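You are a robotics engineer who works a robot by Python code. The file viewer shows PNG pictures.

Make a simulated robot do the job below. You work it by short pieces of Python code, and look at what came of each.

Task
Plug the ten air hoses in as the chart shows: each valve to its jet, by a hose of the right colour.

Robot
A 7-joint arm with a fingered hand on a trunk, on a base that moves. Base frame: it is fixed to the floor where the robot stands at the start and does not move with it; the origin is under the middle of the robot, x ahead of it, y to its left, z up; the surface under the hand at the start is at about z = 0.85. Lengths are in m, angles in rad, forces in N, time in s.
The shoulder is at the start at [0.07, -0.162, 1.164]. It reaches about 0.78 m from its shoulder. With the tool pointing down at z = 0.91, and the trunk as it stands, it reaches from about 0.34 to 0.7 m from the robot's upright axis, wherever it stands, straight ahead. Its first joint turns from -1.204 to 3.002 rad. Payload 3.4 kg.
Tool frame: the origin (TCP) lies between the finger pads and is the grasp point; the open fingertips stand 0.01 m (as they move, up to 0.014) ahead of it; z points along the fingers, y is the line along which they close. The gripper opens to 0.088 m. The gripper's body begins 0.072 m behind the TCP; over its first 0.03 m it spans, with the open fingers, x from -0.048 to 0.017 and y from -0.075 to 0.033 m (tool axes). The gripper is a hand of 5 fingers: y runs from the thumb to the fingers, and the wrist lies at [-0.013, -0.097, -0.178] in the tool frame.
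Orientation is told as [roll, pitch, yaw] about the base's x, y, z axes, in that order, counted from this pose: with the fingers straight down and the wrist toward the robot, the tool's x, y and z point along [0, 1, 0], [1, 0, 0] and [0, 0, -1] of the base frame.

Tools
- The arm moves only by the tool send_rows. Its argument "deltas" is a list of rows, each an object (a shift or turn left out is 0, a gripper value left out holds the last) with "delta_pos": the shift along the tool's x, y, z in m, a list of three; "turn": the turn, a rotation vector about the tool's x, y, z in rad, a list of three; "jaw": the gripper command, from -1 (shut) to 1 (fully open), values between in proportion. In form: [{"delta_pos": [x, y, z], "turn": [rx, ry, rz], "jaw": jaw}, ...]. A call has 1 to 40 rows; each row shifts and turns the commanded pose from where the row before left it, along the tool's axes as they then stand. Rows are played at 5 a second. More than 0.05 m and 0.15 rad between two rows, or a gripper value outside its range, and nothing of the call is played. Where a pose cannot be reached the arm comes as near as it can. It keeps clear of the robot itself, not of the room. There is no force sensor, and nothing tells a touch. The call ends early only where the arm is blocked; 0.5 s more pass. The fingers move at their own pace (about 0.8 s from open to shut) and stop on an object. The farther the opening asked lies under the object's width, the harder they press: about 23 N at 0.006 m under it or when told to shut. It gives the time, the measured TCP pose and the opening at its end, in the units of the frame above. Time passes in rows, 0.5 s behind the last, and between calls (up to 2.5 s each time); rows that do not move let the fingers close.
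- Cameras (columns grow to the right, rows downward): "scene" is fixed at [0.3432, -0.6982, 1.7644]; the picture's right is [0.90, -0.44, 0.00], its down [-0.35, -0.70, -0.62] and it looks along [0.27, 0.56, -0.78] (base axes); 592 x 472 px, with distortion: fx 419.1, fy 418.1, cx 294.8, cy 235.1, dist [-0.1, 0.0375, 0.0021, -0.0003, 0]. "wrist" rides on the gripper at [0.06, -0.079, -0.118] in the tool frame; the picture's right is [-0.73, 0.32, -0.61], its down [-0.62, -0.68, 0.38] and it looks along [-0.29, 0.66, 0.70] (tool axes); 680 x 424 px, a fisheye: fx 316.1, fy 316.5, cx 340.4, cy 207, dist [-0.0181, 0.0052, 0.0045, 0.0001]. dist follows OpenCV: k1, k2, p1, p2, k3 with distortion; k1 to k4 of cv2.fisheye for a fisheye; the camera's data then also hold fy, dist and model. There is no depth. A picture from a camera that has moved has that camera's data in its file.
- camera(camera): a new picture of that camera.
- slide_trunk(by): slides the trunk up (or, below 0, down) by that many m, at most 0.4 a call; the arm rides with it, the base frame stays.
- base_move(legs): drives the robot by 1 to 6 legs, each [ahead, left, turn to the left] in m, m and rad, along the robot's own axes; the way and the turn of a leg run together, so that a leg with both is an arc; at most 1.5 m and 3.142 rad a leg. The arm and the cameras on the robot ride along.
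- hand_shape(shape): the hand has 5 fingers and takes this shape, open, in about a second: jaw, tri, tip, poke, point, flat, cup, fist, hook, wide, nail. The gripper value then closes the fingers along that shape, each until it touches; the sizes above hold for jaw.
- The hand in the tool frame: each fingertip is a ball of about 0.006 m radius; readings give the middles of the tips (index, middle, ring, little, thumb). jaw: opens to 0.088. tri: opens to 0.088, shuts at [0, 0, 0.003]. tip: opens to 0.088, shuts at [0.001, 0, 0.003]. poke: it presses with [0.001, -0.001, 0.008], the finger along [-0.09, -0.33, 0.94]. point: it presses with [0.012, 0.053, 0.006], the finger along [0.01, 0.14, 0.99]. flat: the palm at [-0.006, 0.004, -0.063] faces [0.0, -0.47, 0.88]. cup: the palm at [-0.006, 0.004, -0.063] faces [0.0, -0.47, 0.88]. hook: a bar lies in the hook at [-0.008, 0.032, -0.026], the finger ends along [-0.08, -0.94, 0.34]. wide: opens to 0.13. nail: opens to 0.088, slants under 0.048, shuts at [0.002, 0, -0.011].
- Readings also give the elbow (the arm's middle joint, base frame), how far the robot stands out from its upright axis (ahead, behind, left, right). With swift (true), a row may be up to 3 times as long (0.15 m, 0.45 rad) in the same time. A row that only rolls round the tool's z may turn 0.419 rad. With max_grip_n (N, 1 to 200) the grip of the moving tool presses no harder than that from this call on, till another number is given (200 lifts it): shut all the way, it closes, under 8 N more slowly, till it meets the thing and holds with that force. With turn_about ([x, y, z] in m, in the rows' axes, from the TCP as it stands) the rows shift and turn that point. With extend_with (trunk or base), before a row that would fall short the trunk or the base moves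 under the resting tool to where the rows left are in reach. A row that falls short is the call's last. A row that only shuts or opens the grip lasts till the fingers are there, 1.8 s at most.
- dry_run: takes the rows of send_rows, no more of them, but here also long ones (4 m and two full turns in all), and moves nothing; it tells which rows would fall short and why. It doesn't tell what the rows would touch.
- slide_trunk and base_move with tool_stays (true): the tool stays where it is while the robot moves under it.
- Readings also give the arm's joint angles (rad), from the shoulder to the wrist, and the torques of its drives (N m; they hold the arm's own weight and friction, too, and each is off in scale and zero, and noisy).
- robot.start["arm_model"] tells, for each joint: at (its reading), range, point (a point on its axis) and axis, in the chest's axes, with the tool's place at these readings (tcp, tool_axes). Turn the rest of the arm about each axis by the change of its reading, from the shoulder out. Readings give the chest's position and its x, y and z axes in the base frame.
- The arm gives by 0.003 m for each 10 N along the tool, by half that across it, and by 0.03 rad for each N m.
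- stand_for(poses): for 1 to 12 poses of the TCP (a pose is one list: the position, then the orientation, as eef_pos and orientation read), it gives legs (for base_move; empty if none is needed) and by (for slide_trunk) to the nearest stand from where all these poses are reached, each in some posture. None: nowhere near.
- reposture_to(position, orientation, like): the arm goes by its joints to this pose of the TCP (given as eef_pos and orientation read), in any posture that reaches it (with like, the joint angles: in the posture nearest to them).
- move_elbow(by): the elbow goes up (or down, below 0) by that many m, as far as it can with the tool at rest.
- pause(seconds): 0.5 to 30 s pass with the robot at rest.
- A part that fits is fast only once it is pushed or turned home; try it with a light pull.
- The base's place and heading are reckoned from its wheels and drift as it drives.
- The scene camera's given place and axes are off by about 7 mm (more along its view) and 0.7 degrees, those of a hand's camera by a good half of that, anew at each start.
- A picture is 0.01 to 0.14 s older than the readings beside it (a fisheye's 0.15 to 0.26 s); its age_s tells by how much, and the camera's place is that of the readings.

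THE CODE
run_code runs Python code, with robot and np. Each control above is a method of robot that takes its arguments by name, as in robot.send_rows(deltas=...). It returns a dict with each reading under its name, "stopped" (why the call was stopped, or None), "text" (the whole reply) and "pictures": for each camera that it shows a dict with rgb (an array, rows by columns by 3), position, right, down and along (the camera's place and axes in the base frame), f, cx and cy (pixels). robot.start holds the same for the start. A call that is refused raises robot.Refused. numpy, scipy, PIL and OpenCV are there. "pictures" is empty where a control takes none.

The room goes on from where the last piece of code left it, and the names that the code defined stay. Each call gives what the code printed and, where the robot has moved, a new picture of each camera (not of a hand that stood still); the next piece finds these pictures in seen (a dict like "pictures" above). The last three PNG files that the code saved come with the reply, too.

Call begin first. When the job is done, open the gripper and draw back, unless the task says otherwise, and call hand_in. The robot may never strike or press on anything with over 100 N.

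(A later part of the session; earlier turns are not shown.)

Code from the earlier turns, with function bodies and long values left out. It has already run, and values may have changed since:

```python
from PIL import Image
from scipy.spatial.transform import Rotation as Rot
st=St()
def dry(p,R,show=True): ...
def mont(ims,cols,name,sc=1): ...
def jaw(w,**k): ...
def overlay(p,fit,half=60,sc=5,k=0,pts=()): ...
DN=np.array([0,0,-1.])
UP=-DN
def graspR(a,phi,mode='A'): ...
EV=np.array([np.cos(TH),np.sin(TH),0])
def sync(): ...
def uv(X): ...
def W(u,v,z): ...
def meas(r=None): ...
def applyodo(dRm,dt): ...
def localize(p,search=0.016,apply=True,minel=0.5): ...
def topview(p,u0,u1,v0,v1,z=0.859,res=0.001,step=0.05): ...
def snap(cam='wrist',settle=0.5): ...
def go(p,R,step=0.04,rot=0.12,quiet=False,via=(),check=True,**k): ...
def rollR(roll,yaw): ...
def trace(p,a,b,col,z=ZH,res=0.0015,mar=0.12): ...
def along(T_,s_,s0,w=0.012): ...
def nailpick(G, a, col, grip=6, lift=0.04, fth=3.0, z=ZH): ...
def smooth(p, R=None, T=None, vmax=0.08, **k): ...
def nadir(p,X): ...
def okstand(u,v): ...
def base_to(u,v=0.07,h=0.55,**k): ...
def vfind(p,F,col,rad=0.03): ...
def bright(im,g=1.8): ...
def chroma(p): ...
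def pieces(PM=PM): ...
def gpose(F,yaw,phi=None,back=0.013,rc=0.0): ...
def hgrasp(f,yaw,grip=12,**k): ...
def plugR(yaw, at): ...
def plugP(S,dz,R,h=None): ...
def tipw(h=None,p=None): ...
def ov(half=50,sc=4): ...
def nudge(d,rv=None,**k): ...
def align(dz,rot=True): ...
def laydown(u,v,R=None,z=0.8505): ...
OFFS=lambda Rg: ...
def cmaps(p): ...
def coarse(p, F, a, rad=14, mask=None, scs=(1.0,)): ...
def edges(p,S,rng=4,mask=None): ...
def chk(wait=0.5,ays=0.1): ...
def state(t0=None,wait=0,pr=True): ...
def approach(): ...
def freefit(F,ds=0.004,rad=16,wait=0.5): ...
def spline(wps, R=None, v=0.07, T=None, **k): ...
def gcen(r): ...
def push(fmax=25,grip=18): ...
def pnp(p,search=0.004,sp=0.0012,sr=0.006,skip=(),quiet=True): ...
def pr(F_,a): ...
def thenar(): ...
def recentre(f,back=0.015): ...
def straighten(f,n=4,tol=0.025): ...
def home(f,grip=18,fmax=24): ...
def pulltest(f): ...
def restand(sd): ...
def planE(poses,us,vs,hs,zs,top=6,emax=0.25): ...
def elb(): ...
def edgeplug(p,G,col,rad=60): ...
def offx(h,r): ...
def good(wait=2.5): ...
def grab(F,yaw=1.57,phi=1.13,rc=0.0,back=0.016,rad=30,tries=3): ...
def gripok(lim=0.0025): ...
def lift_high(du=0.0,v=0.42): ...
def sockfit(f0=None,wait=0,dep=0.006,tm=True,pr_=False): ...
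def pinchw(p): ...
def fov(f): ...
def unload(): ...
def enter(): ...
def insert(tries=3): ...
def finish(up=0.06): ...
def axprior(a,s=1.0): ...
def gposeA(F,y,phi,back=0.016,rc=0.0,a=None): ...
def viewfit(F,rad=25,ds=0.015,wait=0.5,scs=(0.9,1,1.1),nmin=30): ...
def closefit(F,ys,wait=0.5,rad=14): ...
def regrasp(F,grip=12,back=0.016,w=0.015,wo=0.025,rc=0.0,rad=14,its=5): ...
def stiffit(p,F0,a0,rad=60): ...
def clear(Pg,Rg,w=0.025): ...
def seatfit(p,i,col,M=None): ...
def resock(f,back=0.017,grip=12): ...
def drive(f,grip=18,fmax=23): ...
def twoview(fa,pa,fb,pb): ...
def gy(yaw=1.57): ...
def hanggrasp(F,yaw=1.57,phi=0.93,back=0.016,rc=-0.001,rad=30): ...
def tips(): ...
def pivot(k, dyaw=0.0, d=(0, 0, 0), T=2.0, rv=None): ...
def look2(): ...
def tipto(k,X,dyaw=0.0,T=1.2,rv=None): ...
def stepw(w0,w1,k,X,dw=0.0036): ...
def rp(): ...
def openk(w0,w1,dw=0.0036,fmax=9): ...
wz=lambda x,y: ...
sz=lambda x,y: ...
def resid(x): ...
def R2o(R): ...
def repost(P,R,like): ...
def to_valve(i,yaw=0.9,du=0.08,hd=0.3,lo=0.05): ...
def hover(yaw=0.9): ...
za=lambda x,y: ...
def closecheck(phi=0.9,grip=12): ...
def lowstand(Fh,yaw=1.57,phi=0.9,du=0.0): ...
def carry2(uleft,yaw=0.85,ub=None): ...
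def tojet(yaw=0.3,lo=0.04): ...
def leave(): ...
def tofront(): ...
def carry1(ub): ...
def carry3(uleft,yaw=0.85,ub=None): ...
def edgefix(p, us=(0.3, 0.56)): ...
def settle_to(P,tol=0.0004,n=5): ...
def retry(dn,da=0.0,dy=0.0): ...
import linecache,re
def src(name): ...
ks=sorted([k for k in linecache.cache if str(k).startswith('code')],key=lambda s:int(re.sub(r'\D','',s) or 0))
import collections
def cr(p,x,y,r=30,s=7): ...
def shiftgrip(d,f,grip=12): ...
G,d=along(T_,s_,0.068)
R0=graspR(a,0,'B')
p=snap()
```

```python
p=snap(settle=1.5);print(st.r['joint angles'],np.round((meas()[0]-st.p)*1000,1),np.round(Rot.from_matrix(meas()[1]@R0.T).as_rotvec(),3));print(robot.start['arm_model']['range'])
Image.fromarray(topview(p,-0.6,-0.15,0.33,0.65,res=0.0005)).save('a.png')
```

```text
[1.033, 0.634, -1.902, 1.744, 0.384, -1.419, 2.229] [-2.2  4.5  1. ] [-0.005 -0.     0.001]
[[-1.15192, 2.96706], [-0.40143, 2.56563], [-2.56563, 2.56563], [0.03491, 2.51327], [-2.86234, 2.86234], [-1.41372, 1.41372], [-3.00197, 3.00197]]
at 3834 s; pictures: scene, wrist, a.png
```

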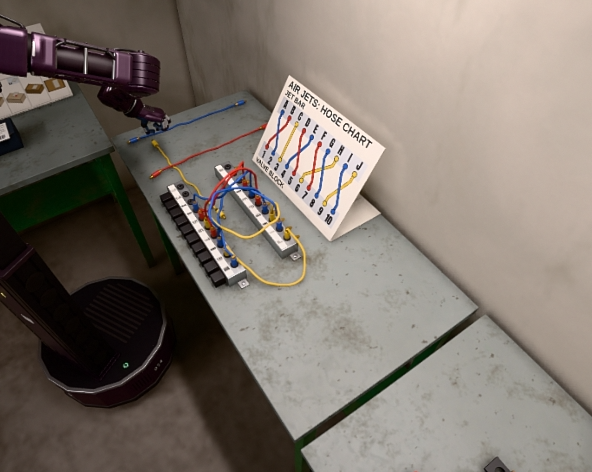

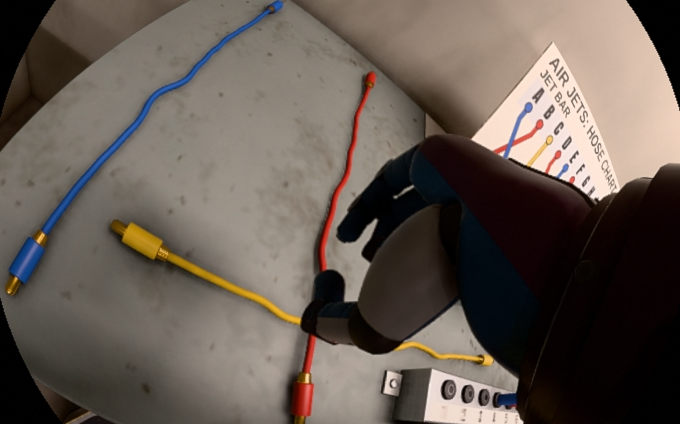

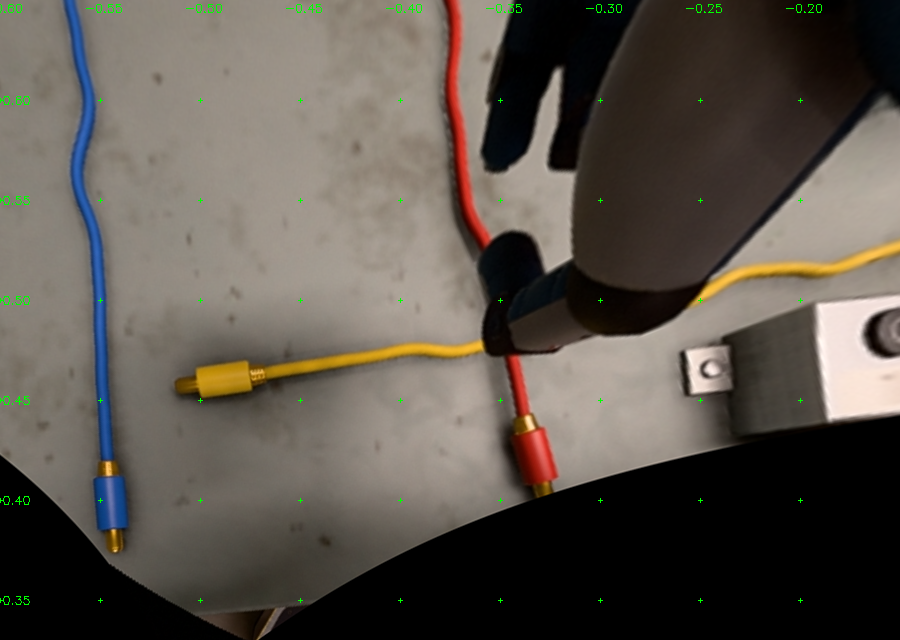

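```python
for n in ['fix','snap','localize','meas','R2o','o2R','setcam']: src(n)
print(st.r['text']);print(np.round(Rot.from_matrix(st.oR).as_rotvec(),4),st.ot)
print(np.round(uv(p['fR'][:,0]),3),np.round(uv(R0[:,0]),3))
```

```text
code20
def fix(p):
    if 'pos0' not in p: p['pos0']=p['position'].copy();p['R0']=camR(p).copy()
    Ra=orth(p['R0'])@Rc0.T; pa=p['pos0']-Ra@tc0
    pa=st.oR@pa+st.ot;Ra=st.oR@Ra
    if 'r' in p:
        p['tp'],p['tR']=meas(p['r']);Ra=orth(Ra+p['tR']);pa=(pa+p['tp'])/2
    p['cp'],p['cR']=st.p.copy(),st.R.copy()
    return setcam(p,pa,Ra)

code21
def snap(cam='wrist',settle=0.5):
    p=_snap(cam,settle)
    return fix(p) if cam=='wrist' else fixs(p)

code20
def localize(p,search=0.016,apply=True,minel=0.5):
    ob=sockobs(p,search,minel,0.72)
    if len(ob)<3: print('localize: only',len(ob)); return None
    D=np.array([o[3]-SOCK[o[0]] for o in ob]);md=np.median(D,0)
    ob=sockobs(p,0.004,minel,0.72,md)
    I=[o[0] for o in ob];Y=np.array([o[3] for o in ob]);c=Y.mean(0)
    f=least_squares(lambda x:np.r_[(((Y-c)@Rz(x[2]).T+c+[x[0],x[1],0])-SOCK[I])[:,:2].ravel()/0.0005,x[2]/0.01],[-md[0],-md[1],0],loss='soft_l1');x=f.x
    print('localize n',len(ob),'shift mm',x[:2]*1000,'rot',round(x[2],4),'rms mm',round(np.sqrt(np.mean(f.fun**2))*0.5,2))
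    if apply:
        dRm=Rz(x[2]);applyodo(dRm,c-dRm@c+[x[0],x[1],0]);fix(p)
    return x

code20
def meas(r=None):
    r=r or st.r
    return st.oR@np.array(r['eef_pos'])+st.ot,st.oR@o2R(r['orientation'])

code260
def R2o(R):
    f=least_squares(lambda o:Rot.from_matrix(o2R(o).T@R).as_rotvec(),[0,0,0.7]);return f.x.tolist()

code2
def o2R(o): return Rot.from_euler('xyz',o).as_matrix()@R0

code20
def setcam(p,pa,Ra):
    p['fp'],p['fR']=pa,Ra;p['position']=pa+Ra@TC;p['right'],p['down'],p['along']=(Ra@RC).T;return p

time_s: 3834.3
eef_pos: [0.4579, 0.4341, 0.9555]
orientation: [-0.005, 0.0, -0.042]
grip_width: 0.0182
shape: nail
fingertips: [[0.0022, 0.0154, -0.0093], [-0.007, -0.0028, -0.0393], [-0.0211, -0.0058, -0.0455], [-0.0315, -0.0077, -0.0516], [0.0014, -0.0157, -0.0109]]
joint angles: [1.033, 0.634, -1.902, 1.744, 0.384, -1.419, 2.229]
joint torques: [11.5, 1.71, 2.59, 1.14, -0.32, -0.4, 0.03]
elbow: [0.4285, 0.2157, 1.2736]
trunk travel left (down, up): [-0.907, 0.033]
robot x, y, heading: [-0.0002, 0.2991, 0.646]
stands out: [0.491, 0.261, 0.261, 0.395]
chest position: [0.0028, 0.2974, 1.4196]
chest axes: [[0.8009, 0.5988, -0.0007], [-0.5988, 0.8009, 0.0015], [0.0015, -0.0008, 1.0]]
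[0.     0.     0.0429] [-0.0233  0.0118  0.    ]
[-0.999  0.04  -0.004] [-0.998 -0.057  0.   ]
at 3834 s; pictures: none, as the robot has not moved
```

```python
Ry=R0.copy();R0=np.array([[0,1,0],[1,0,0],[0,0,-1.]]).T
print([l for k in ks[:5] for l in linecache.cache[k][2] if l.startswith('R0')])
import dis,types
def gl(co):
    s={i.argval for i in dis.get_instructions(co) if i.opname=='LOAD_GLOBAL'}
    for c_ in co.co_consts:
        if isinstance(c_,types.CodeType): s|=gl(c_)
    return s
use=collections.defaultdict(list)
for n_,o_ in list(globals().items()):
    if isinstance(o_,types.FunctionType) and o_.__globals__ is globals():
        for g_ in gl(o_.__code__):
            if g_ in globals() and not isinstance(globals()[g_],(types.FunctionType,types.ModuleType,type)): use[g_].append(n_)
print({k_:v_[:3] for k_,v_ in use.items()})
sync();print(uv(st.p),uv(st.R[:,0]));p=snap()
Image.fromarray(topview(p,-0.6,-0.15,0.33,0.65,res=0.0005)).save('a.png')
```

```text
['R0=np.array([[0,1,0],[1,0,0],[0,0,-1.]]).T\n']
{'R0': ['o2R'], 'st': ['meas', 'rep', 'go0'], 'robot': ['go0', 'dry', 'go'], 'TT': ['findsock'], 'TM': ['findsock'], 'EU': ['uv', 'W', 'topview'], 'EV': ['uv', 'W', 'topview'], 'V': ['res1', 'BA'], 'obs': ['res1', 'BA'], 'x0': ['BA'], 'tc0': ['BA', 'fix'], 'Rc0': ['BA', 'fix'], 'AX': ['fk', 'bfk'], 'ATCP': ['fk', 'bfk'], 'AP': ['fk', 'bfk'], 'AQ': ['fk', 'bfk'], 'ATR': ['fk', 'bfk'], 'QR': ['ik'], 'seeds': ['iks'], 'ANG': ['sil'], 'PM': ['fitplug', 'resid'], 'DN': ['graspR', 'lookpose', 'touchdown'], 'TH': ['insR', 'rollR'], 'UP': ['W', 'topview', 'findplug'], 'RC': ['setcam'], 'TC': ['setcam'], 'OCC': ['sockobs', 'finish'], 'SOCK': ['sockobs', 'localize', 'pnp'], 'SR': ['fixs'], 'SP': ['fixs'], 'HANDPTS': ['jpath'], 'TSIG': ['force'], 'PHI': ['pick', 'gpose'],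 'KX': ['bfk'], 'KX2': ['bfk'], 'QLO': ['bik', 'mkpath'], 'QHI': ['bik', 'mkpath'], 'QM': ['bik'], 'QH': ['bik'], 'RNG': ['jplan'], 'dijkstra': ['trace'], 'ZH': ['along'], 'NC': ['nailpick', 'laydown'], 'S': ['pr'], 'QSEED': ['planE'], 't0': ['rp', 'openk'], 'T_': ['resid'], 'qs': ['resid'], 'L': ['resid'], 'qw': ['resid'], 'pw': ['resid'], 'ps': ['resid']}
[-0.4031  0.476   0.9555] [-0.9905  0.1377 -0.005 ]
at 3835 s; pictures: scene, wrist, a.png
```

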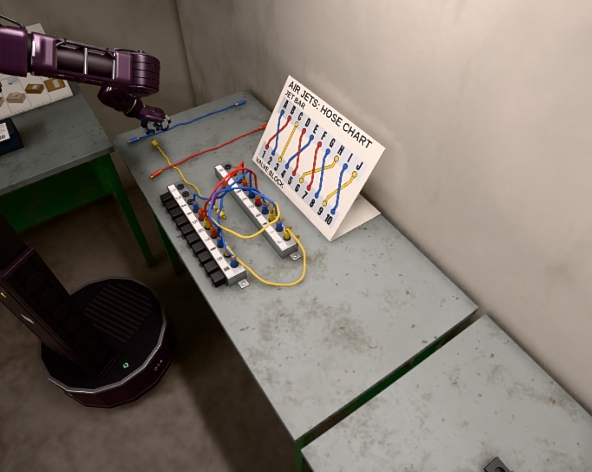

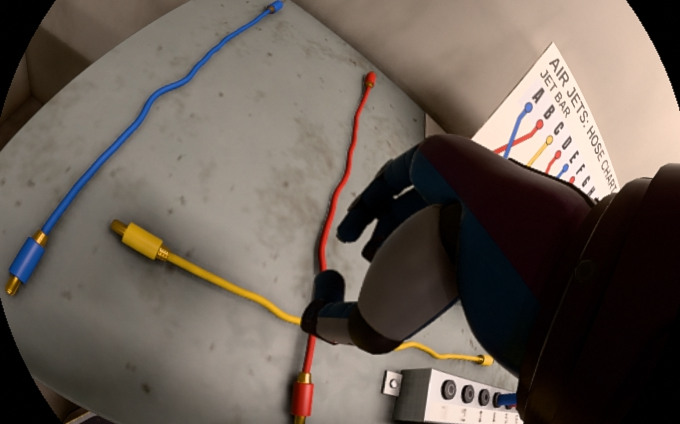

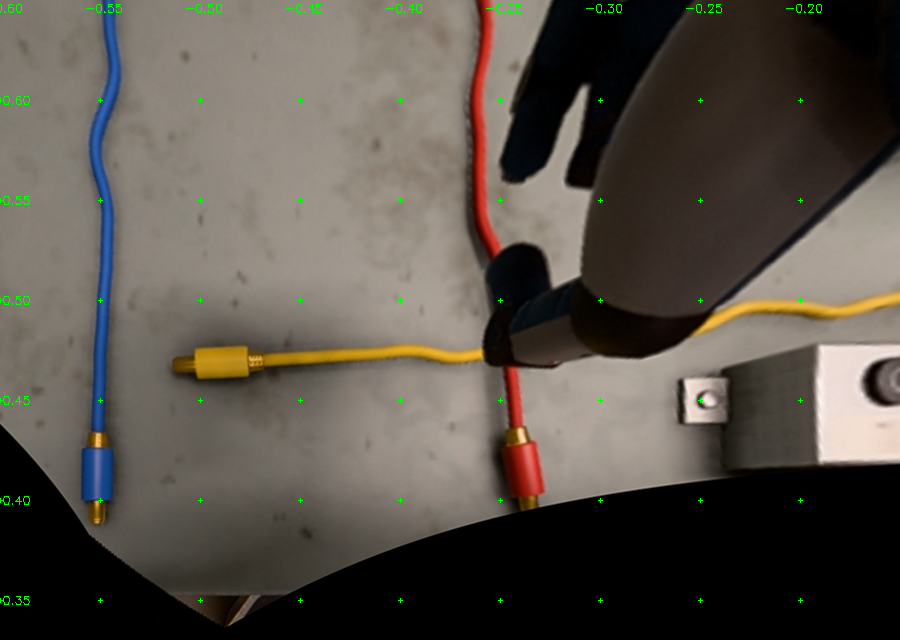

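```python
T_,s_=trace(p,(-0.469,0.470),(-0.37,0.472),'y',mar=0.02);G,d=along(T_,s_,0.062);a=-d;print(uv(G),uv(a));Ry=graspR(a,0,'B')
st.r=robot.move_elbow(by=-0.10);sync();print(st.r['joint angles'],elb())
go(G+UP*0.08,Ry,step=0.03,rot=0.1);print(elb())
```

```text
[-0.4065  0.4754  0.8545] [-0.9984 -0.0573 -0.    ]
[1.033, 0.634, -1.902, 1.744, 0.384, -1.419, 2.229] [-0.189  0.426  1.274]
t 3836.1 uvz [-0.4039  0.4747  0.9347] err [-0.4 -2.6  0.2] w 0.0182 q [ 1.03  0.64 -1.98  1.7   0.28 -1.25  2.14]
[-0.186  0.424  1.275]
at 3836 s; pictures: scene, wrist
```

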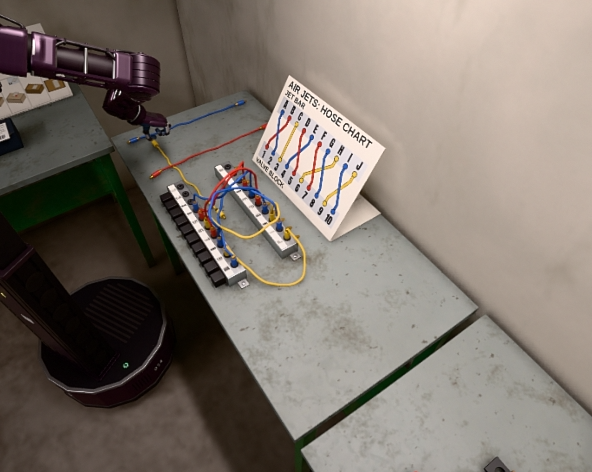

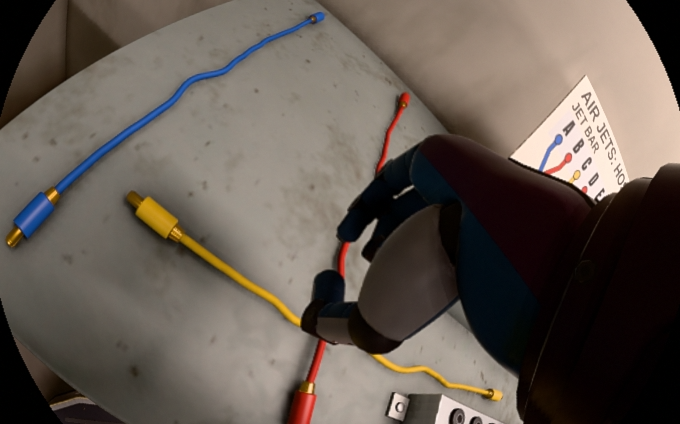

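```python
nailpick(G,a,'y',lift=0.04);print(st.r['joint angles'])
```

```text
hose [-0.4064  0.4746  0.8545] [-0.9956 -0.094   0.    ] 0.0071 48
dy 1.7 32
touch [(-1.0, 0.4), (-1.8, 0.2), (-2.6, 2.0), (-3.4, 3.6)] z 0.8446
w 0.0 0.0 [ 0.0033  0.0013 -0.0096  0.0021 -0.0127 -0.0114]
[0.929, 0.569, -1.981, 1.499, 0.206, -1.114, 2.159]
at 3852 s; pictures: scene, wrist, a.png
```

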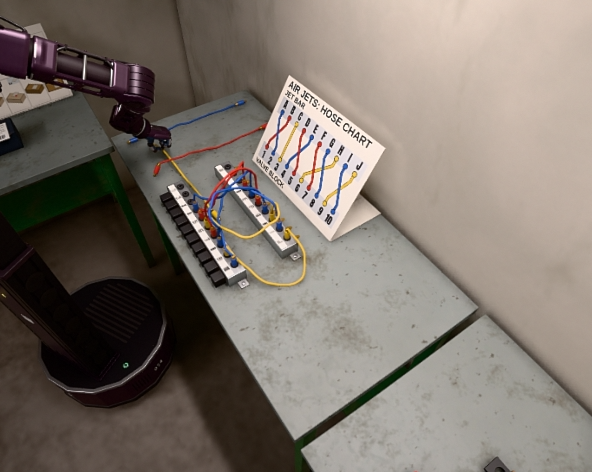

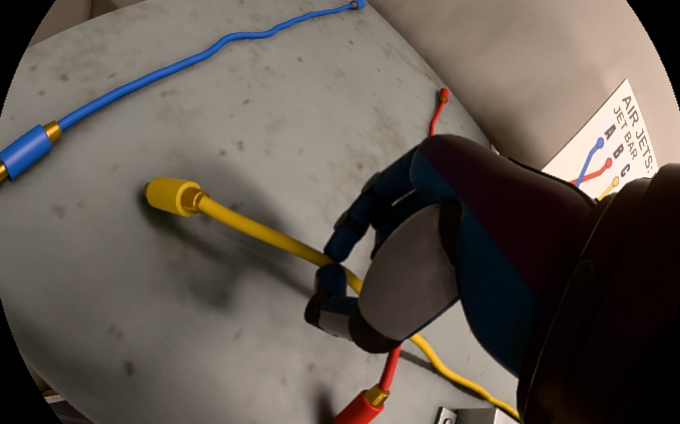

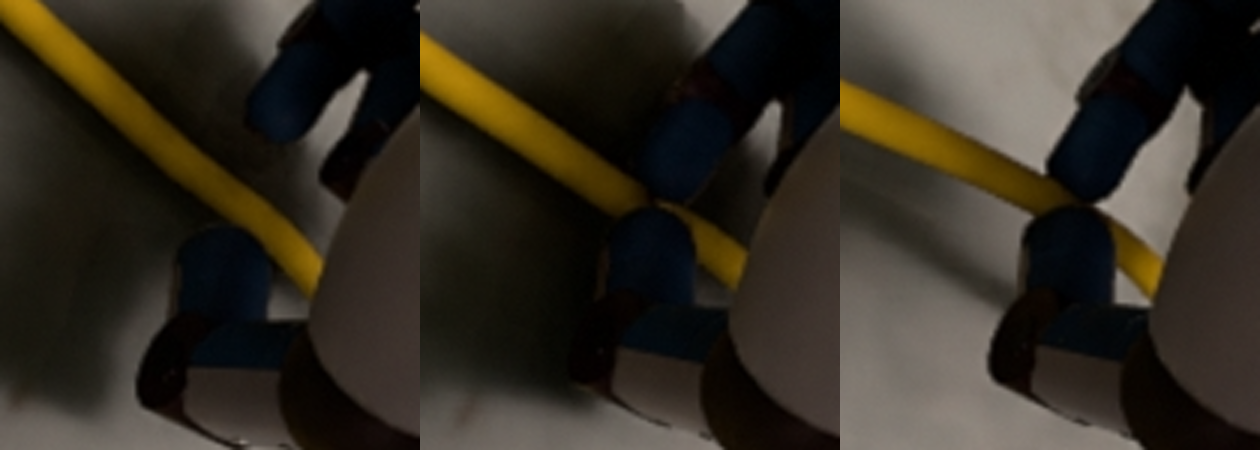

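```python
spline([W(-0.44,0.475,0.93),W(-0.50,0.475,0.98)],rollR(0,0.35),T=4);p=snap(settle=0.8);print(st.r['joint angles'])
```

```text
[1.173, 0.494, -1.979, 1.656, 0.398, -1.148, 1.901]
at 3858 s; pictures: scene, wrist
```

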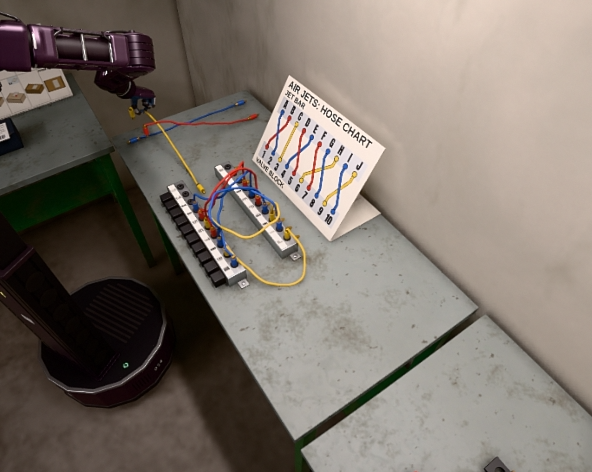

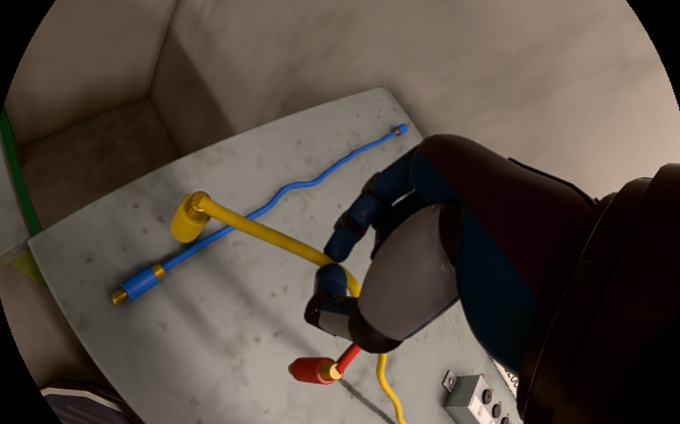

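```python
spline([W(-0.46,0.475,1.05),W(-0.40,0.48,1.13)],rollR(0,0.8),T=4);p=snap(settle=1.5);print(st.r['joint angles'])
ps=snap('scene',0);mont([bright(cr(ps,190,135,80,5),1.3)],1,'a.png')
```

```text
[1.639, 1.051, -2.105, 2.201, 0.625, -0.88, 1.312]
at 3867 s; pictures: scene, wrist, a.png
```

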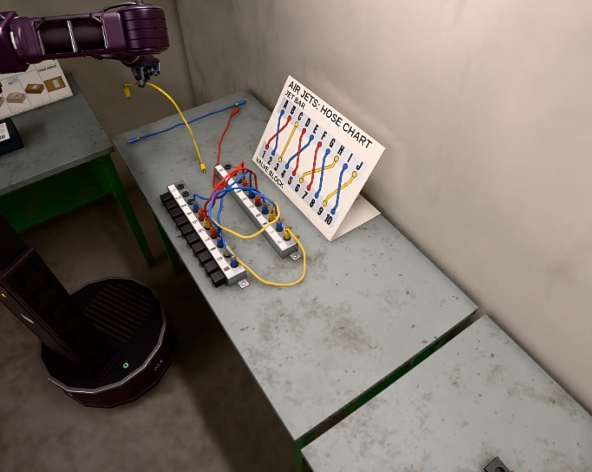

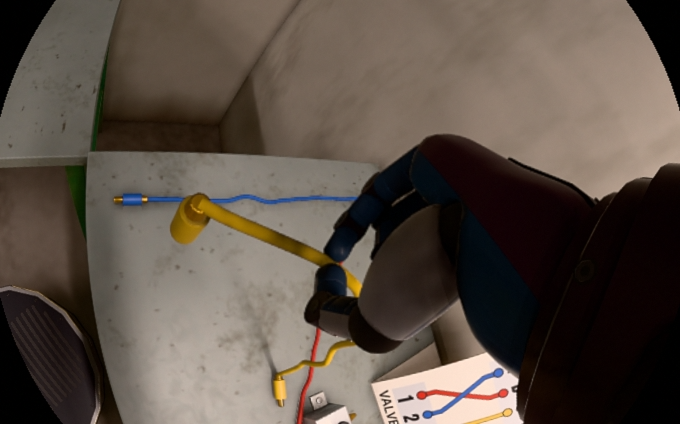

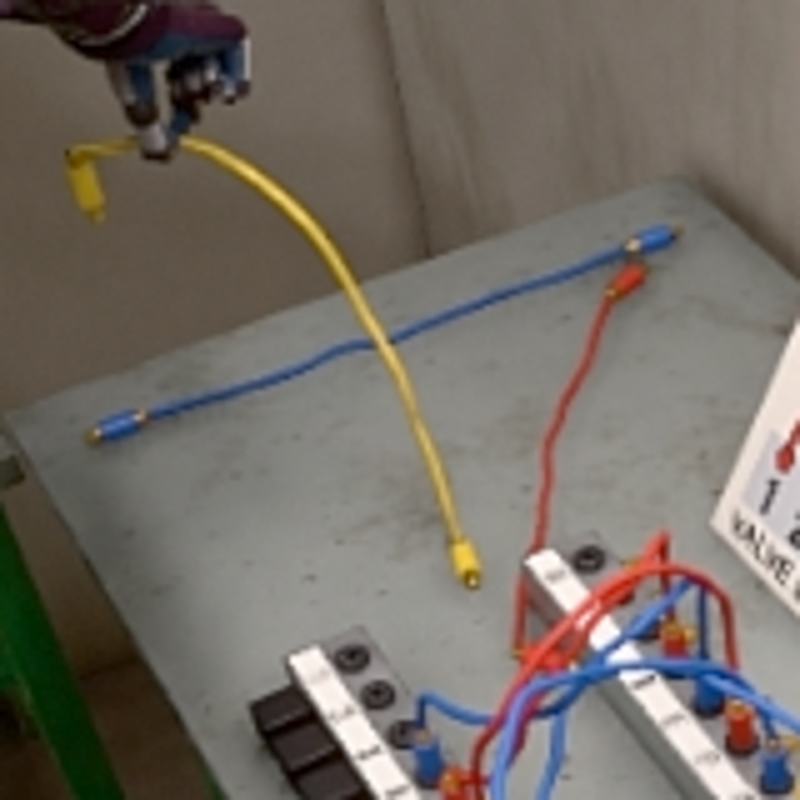

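```python
smooth(W(-0.42,0.49,1.19),rollR(0,1.0),T=2.4)
smooth(W(-0.435,0.52,1.18),rollR(0,1.57),T=3.2);p=snap(settle=1.0);print(st.r['joint angles'])
smooth(W(-0.435,0.49,1.08),T=2.4);p=snap(settle=0.5)
ps=snap('scene',0);mont([bright(cr(ps,190,135,80,5),1.3)],1,'a.png')
```

```text
[1.74, 0.976, -2.033, 1.778, 1.857, -0.623, -0.407]
at 3880 s; pictures: scene, wrist, a.png
```

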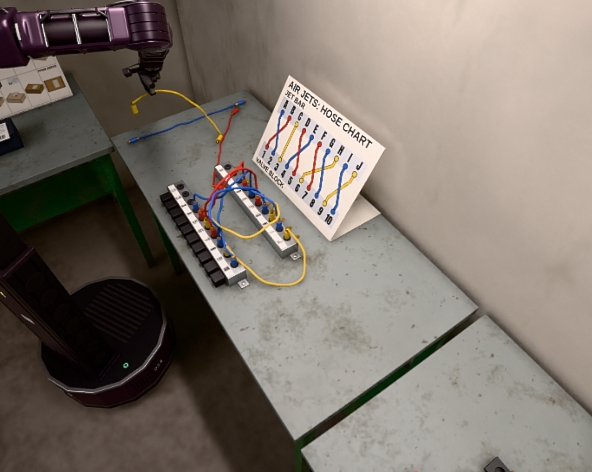

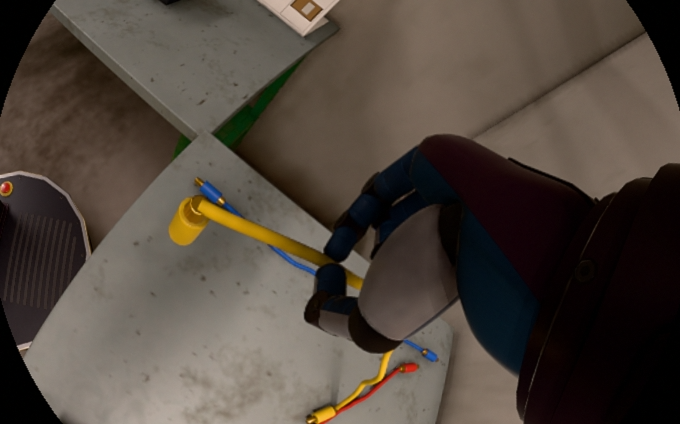

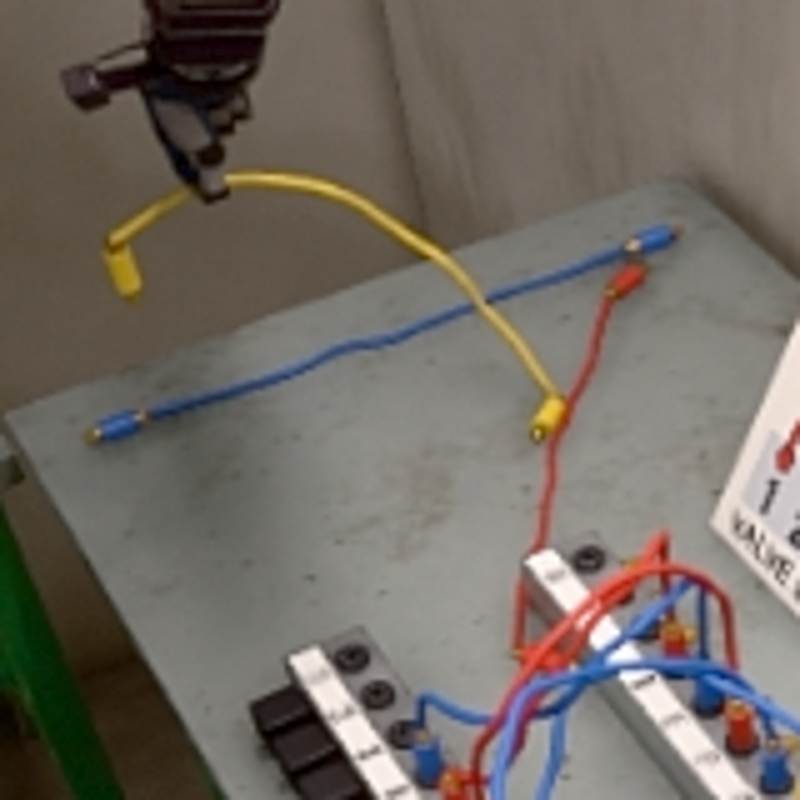

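```python
P=W(-0.415,0.381,0)
smooth(np.r_[P[:2],0.93],rollR(0,1.57),T=3.6);smooth(np.r_[P[:2],0.8505],T=2.2)
p=snap(settle=1.0);Fh=edgeplug(p,(-0.415,0.386),'y');edgefix(p,(-0.52,-0.45))
ps=snap('scene',0);mont([bright(overlay(p,dict(F=Fh,a=DN),100,4),1.4),bright(cr(ps,190,135,80,5),1.3)],2,'a.png')
```

```text
edge plug [-0.3988  0.3146  0.803 ] 0.6
edge at 0.3488
at 3890 s; pictures: scene, wrist, a.png
```

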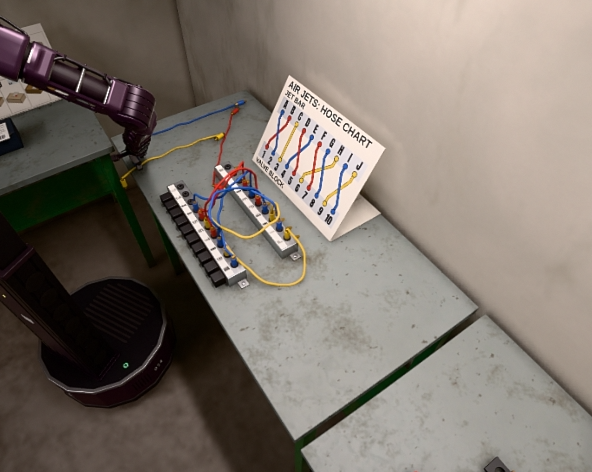

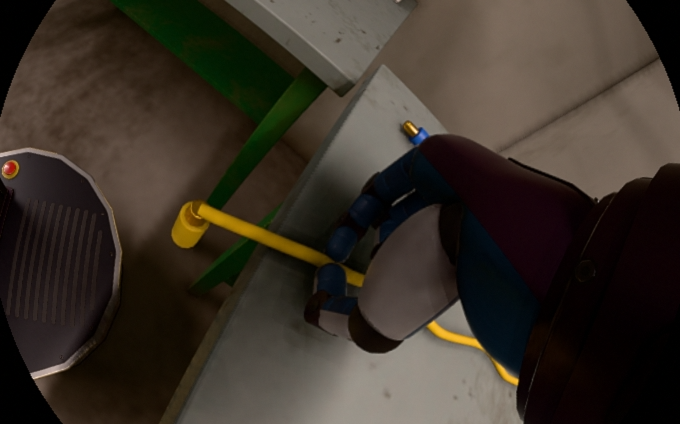

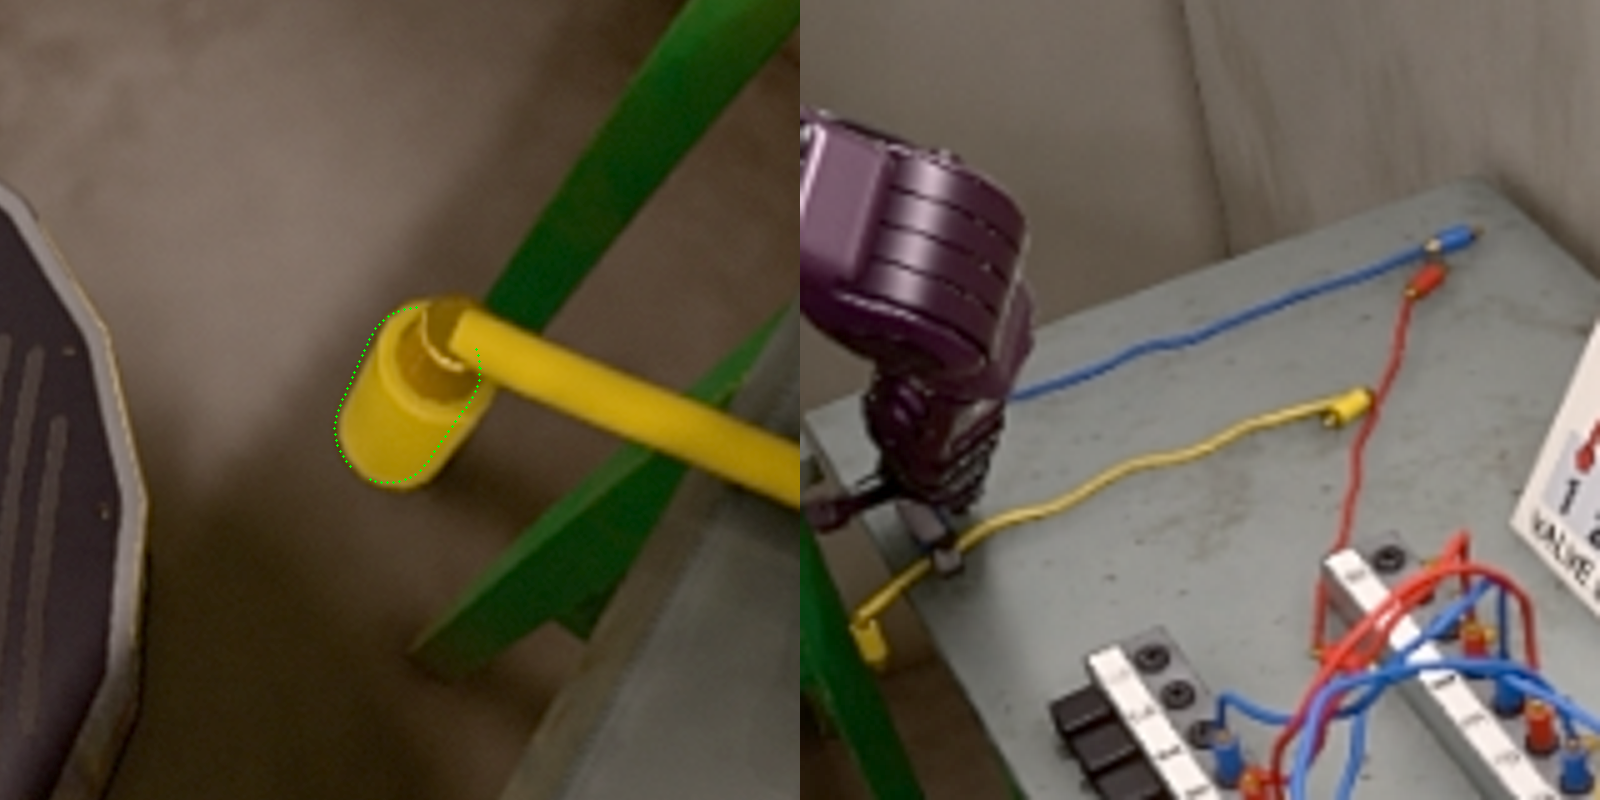

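```python
applyodo(np.eye(3),EV*0.003)
jaw(0.022);smooth(st.p+UP*0.05,T=1.6);p=snap(settle=1.0);Fh=edgeplug(p,(-0.40,0.386),'y')
mont([bright(overlay(p,dict(F=Fh,a=DN),100,4),1.4)],1,'a.png')
```

```text
edge plug [-0.4049  0.3165  0.803 ] 0.46
at 3894 s; pictures: scene, wrist, a.png
```

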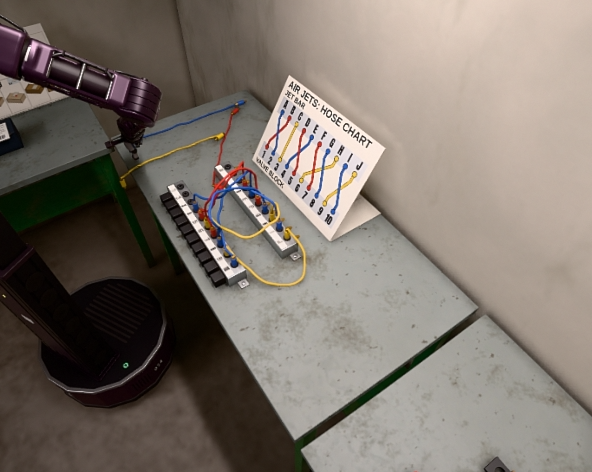

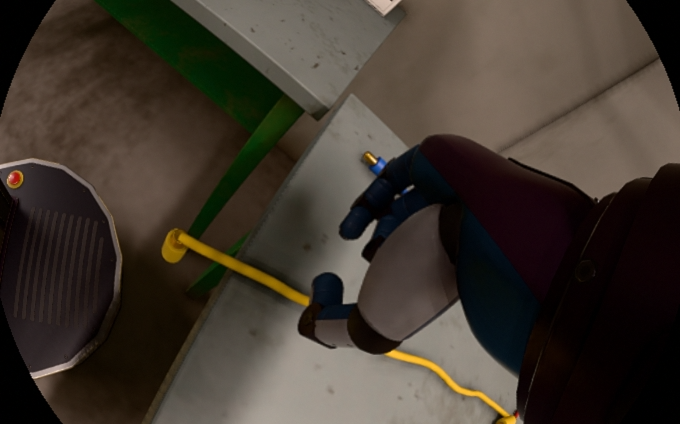

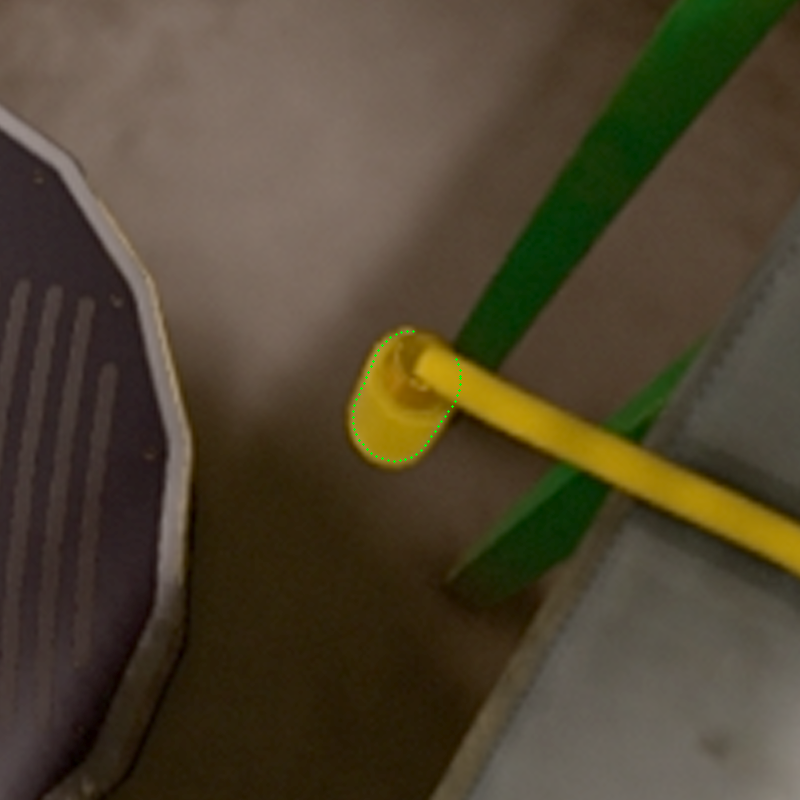

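```python
st.ax=DN.copy();st.axs=0.01;st.tol=0.0005
st.r=robot.hand_shape(shape='tri');jaw(0.03)
restand([-0.32,-0.09,0.4,1.33]);print(st.r['joint angles'])
Fh=Fh+UP*0.003
Pg,Rg=gpose(Fh,1.57,1.1);go(Pg+UP*0.11-EV*0.02,Rg,step=0.03,rot=0.1)
print(grab(Fh,1.57,1.1,rc=0.0006,tries=1));print(st.r['fingertips'])
```

```text
base u,v,h [-0.32  -0.09   0.399] stop None
[1.52, 0.302, -2.557, 1.401, 0.461, 0.178, 1.061]
t 3903.2 uvz [-0.4046  0.2975  0.931 ] err [ 2.   0.1 -0.8] w 0.0296 q [ 1.26  0.58 -2.18  2.08 -0.04 -0.83  0.86]
view [-0.3982  0.316   0.8107] axis [-0. -0. -1.] n 92 0.15 bias 0.39 sc 0.8
view [-0.3966  0.3165  0.8111] axis [-0.  0. -1.] n 77 0.17 bias 0.42 sc 0.63
tri [-0.3982  0.3179  0.8094] [ 0.  0. -1.] clear 3
view [-0.3986  0.318   0.8102] axis [-0.  0. -1.] n 55 0.28 bias 0.42 sc 0.52
narrow err across -2.6 along 2.0 phi 63 axis [-0.01  0.01 -1.  ] 66 0.33 0.42 0.5
   free y 1.0 68
narrow err across -0.6 along -0.7 phi 63 axis [ 0.04  0.05 -1.  ] 64 0.22 0.38 0.54
inhand tip [10.3 -1.8 29.2] ay -0.059 phi 67.9 back 16.0 off [-1.2 -0.   0.5] n 67 rms 0.23 w 0.0097
inhand tip [10.3 -1.6 29.3] ay -0.055 phi 68.4 back 16.0 off [-0.9 -0.   0.4] n 64 rms 0.3 w 0.0097
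GOOD off -1.3 -1.0 dy -0.2 w 0.0097
True
[[0.0081, 0.0086, 0.003], [-0.0066, 0.0088, 0.0033], [-0.0208, -0.004, -0.0546], [-0.0303, -0.006, -0.0599], [0.001, -0.0106, 0.002]]
at 3924 s; pictures: scene, wrist, b.png, a.png
```

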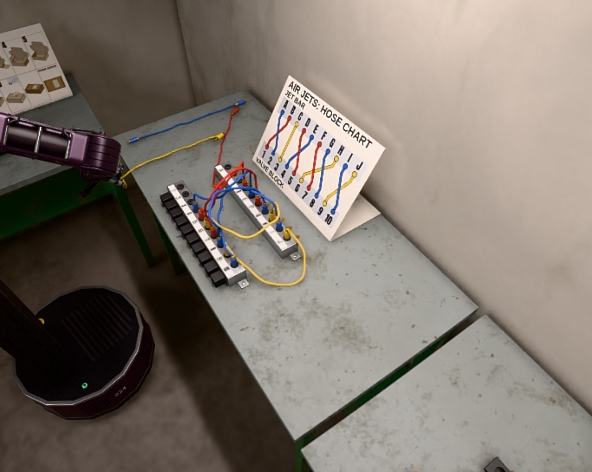

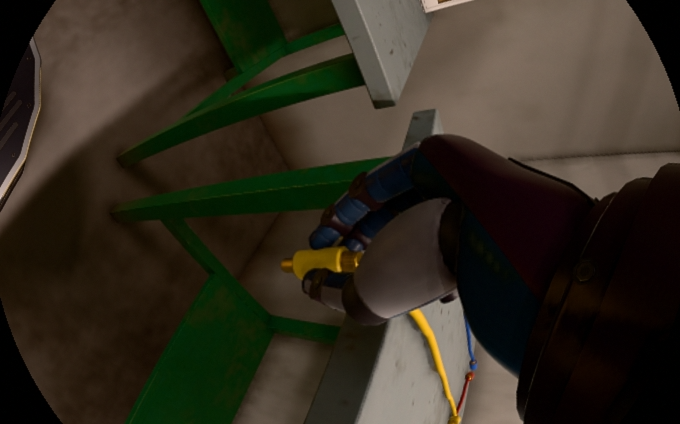

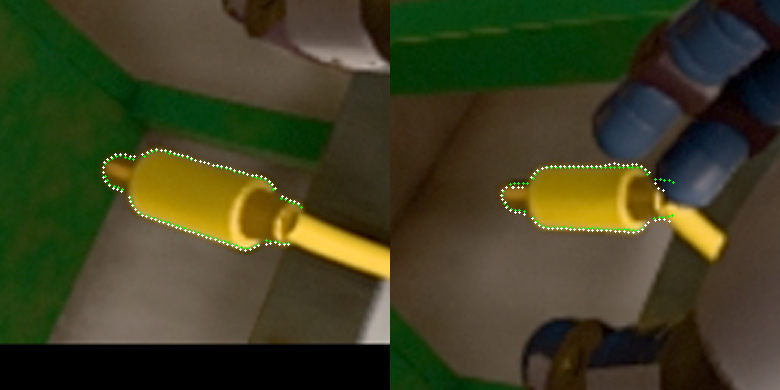

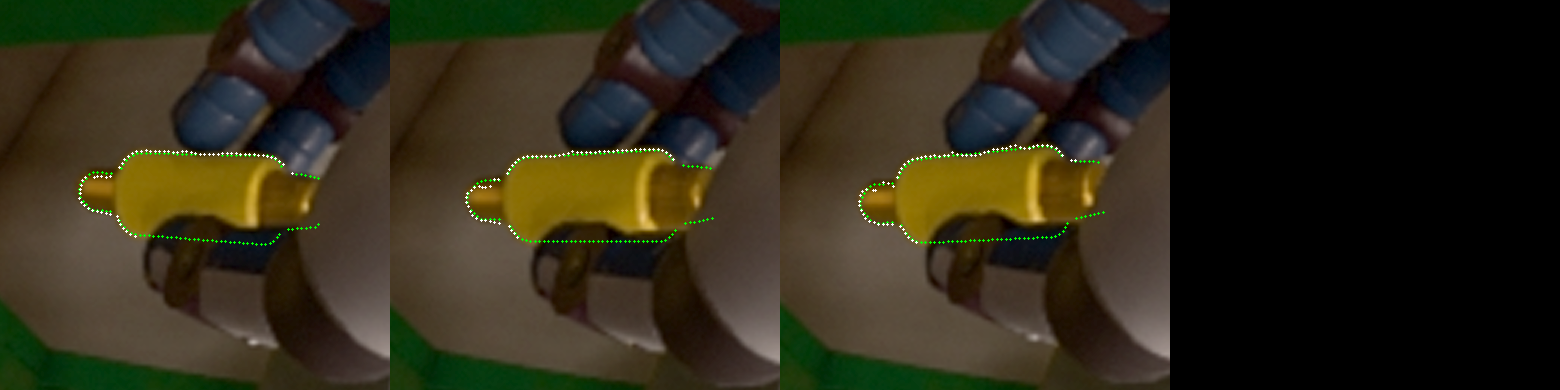

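```python
lift_high();good();print(np.array(st.r['fingertips'])[[0,1,4]].tolist());mont([ov(70,5)],1,'a.png')
```

```text
inhand tip [ 9.5 -1.2 29.4] ay -0.038 phi 69.8 back 16.0 off [-0.8  0.   0.3] n 64 rms 0.22 w 0.0094
base u,v,h [-0.323 -0.119  0.236] stop None
inhand tip [ 9.6 -1.3 29.1] ay -0.041 phi 69.9 back 15.8 off [-0.7 -0.   0.2] n 64 rms 0.24 w 0.0093
inhand tip [ 9.6 -1.3 29. ] ay -0.04 phi 69.7 back 15.8 off [-0.7 -0.   0.2] n 65 rms 0.27 w 0.0093
GOOD off -0.7 -0.7 dy 0.6 w 0.0093
[[0.0081, 0.0086, 0.003], [-0.0078, 0.008, 0.003], [0.001, -0.0106, 0.002]]
at 3939 s; pictures: scene, wrist, a.png
```

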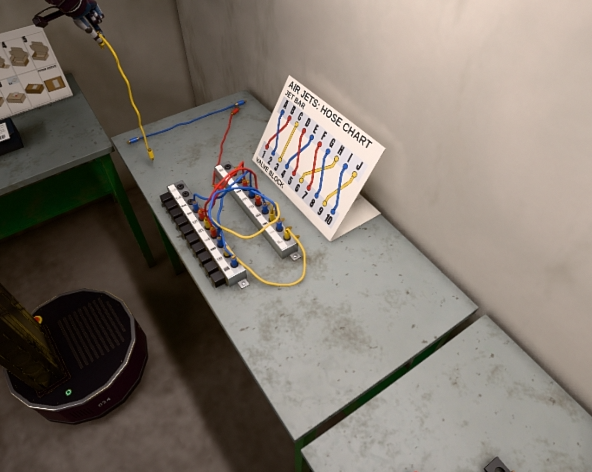

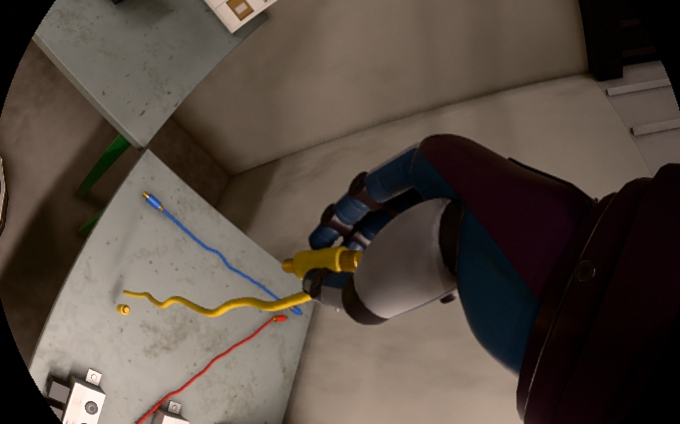

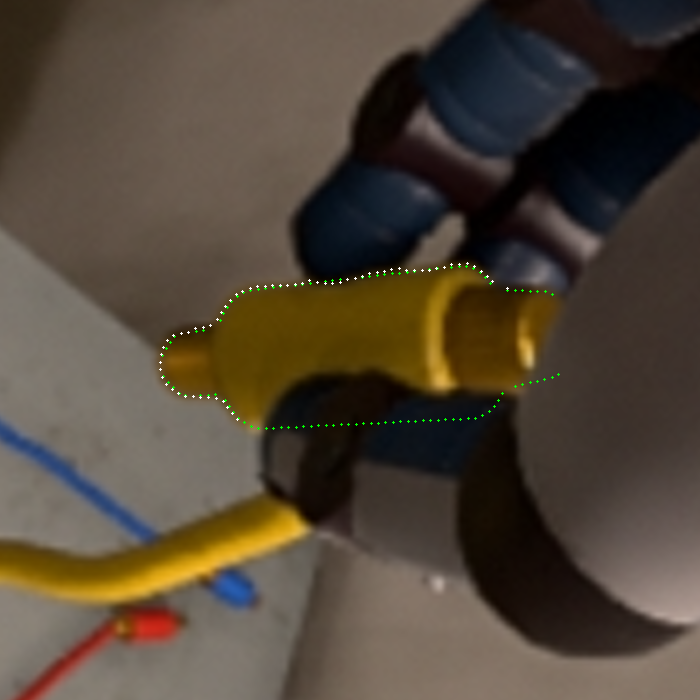

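```python
to_valve(2,yaw=0.8,lo=0.04);print(np.array(st.r['fingertips'])[[0,1,4]].tolist(),offx(st.h,st.r));mont([ov(70,5)],1,'a.png')
```

```text
base u,v,h [-0.316 -0.222  0.238] stop None
inhand tip [ 9.4 -1.2 29.2] ay -0.037 phi 70.2 back 15.8 off [-0.7 -0.   0.2] n 63 rms 0.16 w 0.0093
inhand tip [ 9.4 -1.2 29.1] ay -0.037 phi 70.3 back 15.8 off [-0.6 -0.   0.2] n 63 rms 0.17 w 0.0093
base u,v,h [-0.093 -0.223  0.299] stop None
inhand tip [ 9.3 -1.3 29. ] ay -0.039 phi 70.3 back 15.6 off [-0.7 -0.   0.2] n 65 rms 0.19 w 0.0093
inhand tip [ 8.7 -1.  29. ] ay -0.031 phi 71.8 back 15.4 off [-0.6 -0.   0.2] n 62 rms 0.22 w 0.0093
base u,v,h [-0.062 -0.137  0.304] stop None
inhand tip [ 9.1 -1.7 29. ] ay -0.056 phi 70.3 back 15.5 off [-0.8 -0.   0.3] n 63 rms 0.33 w 0.0093
inhand tip [ 9.6 -1.5 28.8] ay -0.053 phi 69.5 back 15.4 off [-0.5 -0.   0.2] n 61 rms 0.37 w 0.0093
localize n 3 shift mm [-6.8521 -2.8978] rot -0.0007 rms mm 0.03
tip [-18.4  -7.6  49.3] a [-0.01 -0.01] tt [ 9.6 -1.5 28.8] phi 70 F [0. 0. 0.] z 79.7 w 0.0093 n 61 0.32
[[0.0081, 0.0086, 0.003], [-0.0087, 0.0088, 0.0037], [0.001, -0.0106, 0.002]] -0.0004976158917313751
at 3968 s; pictures: scene, wrist, a.png
```

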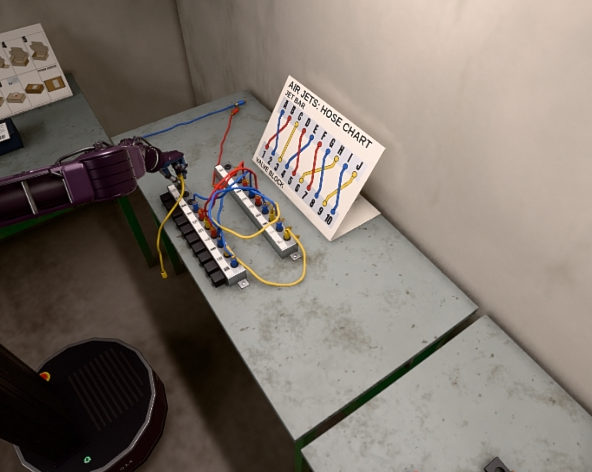

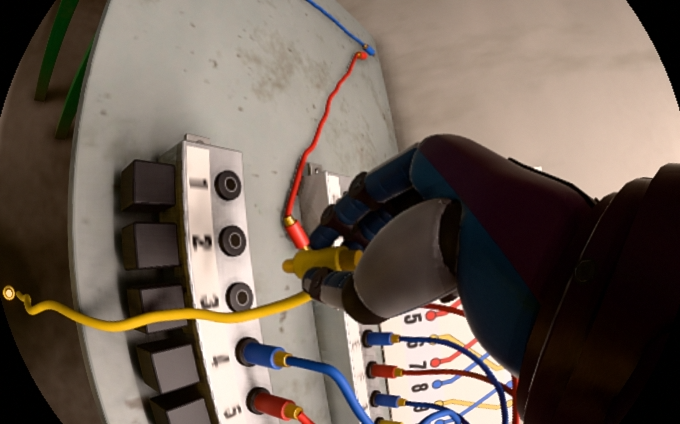

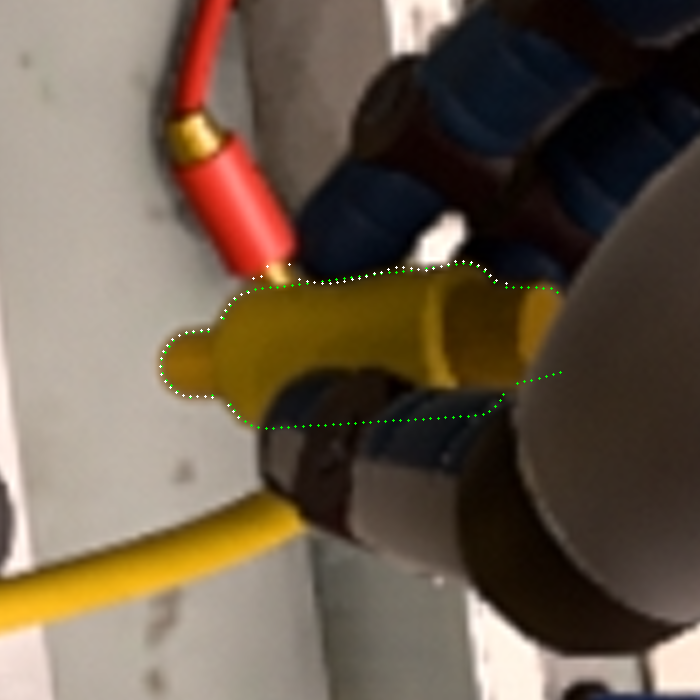

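```python
hover(0.8)
```

```text
tip [ 0.3  0.7 16.9] a [ 0. -0.] tt [ 9.2 -1.  29.8] phi 70 F [0. 0. 0.] z 48.0 w 0.0093 n 64 0.3
[1.443, 0.339, -2.107, 1.436, 0.52, -0.728, 1.093] -1.2 [[0.0081, 0.0086, 0.003], [-0.0087, 0.0088, 0.0037], [0.0011, -0.0093, 0.002]]
at 3975 s; pictures: scene, wrist, a.png
```

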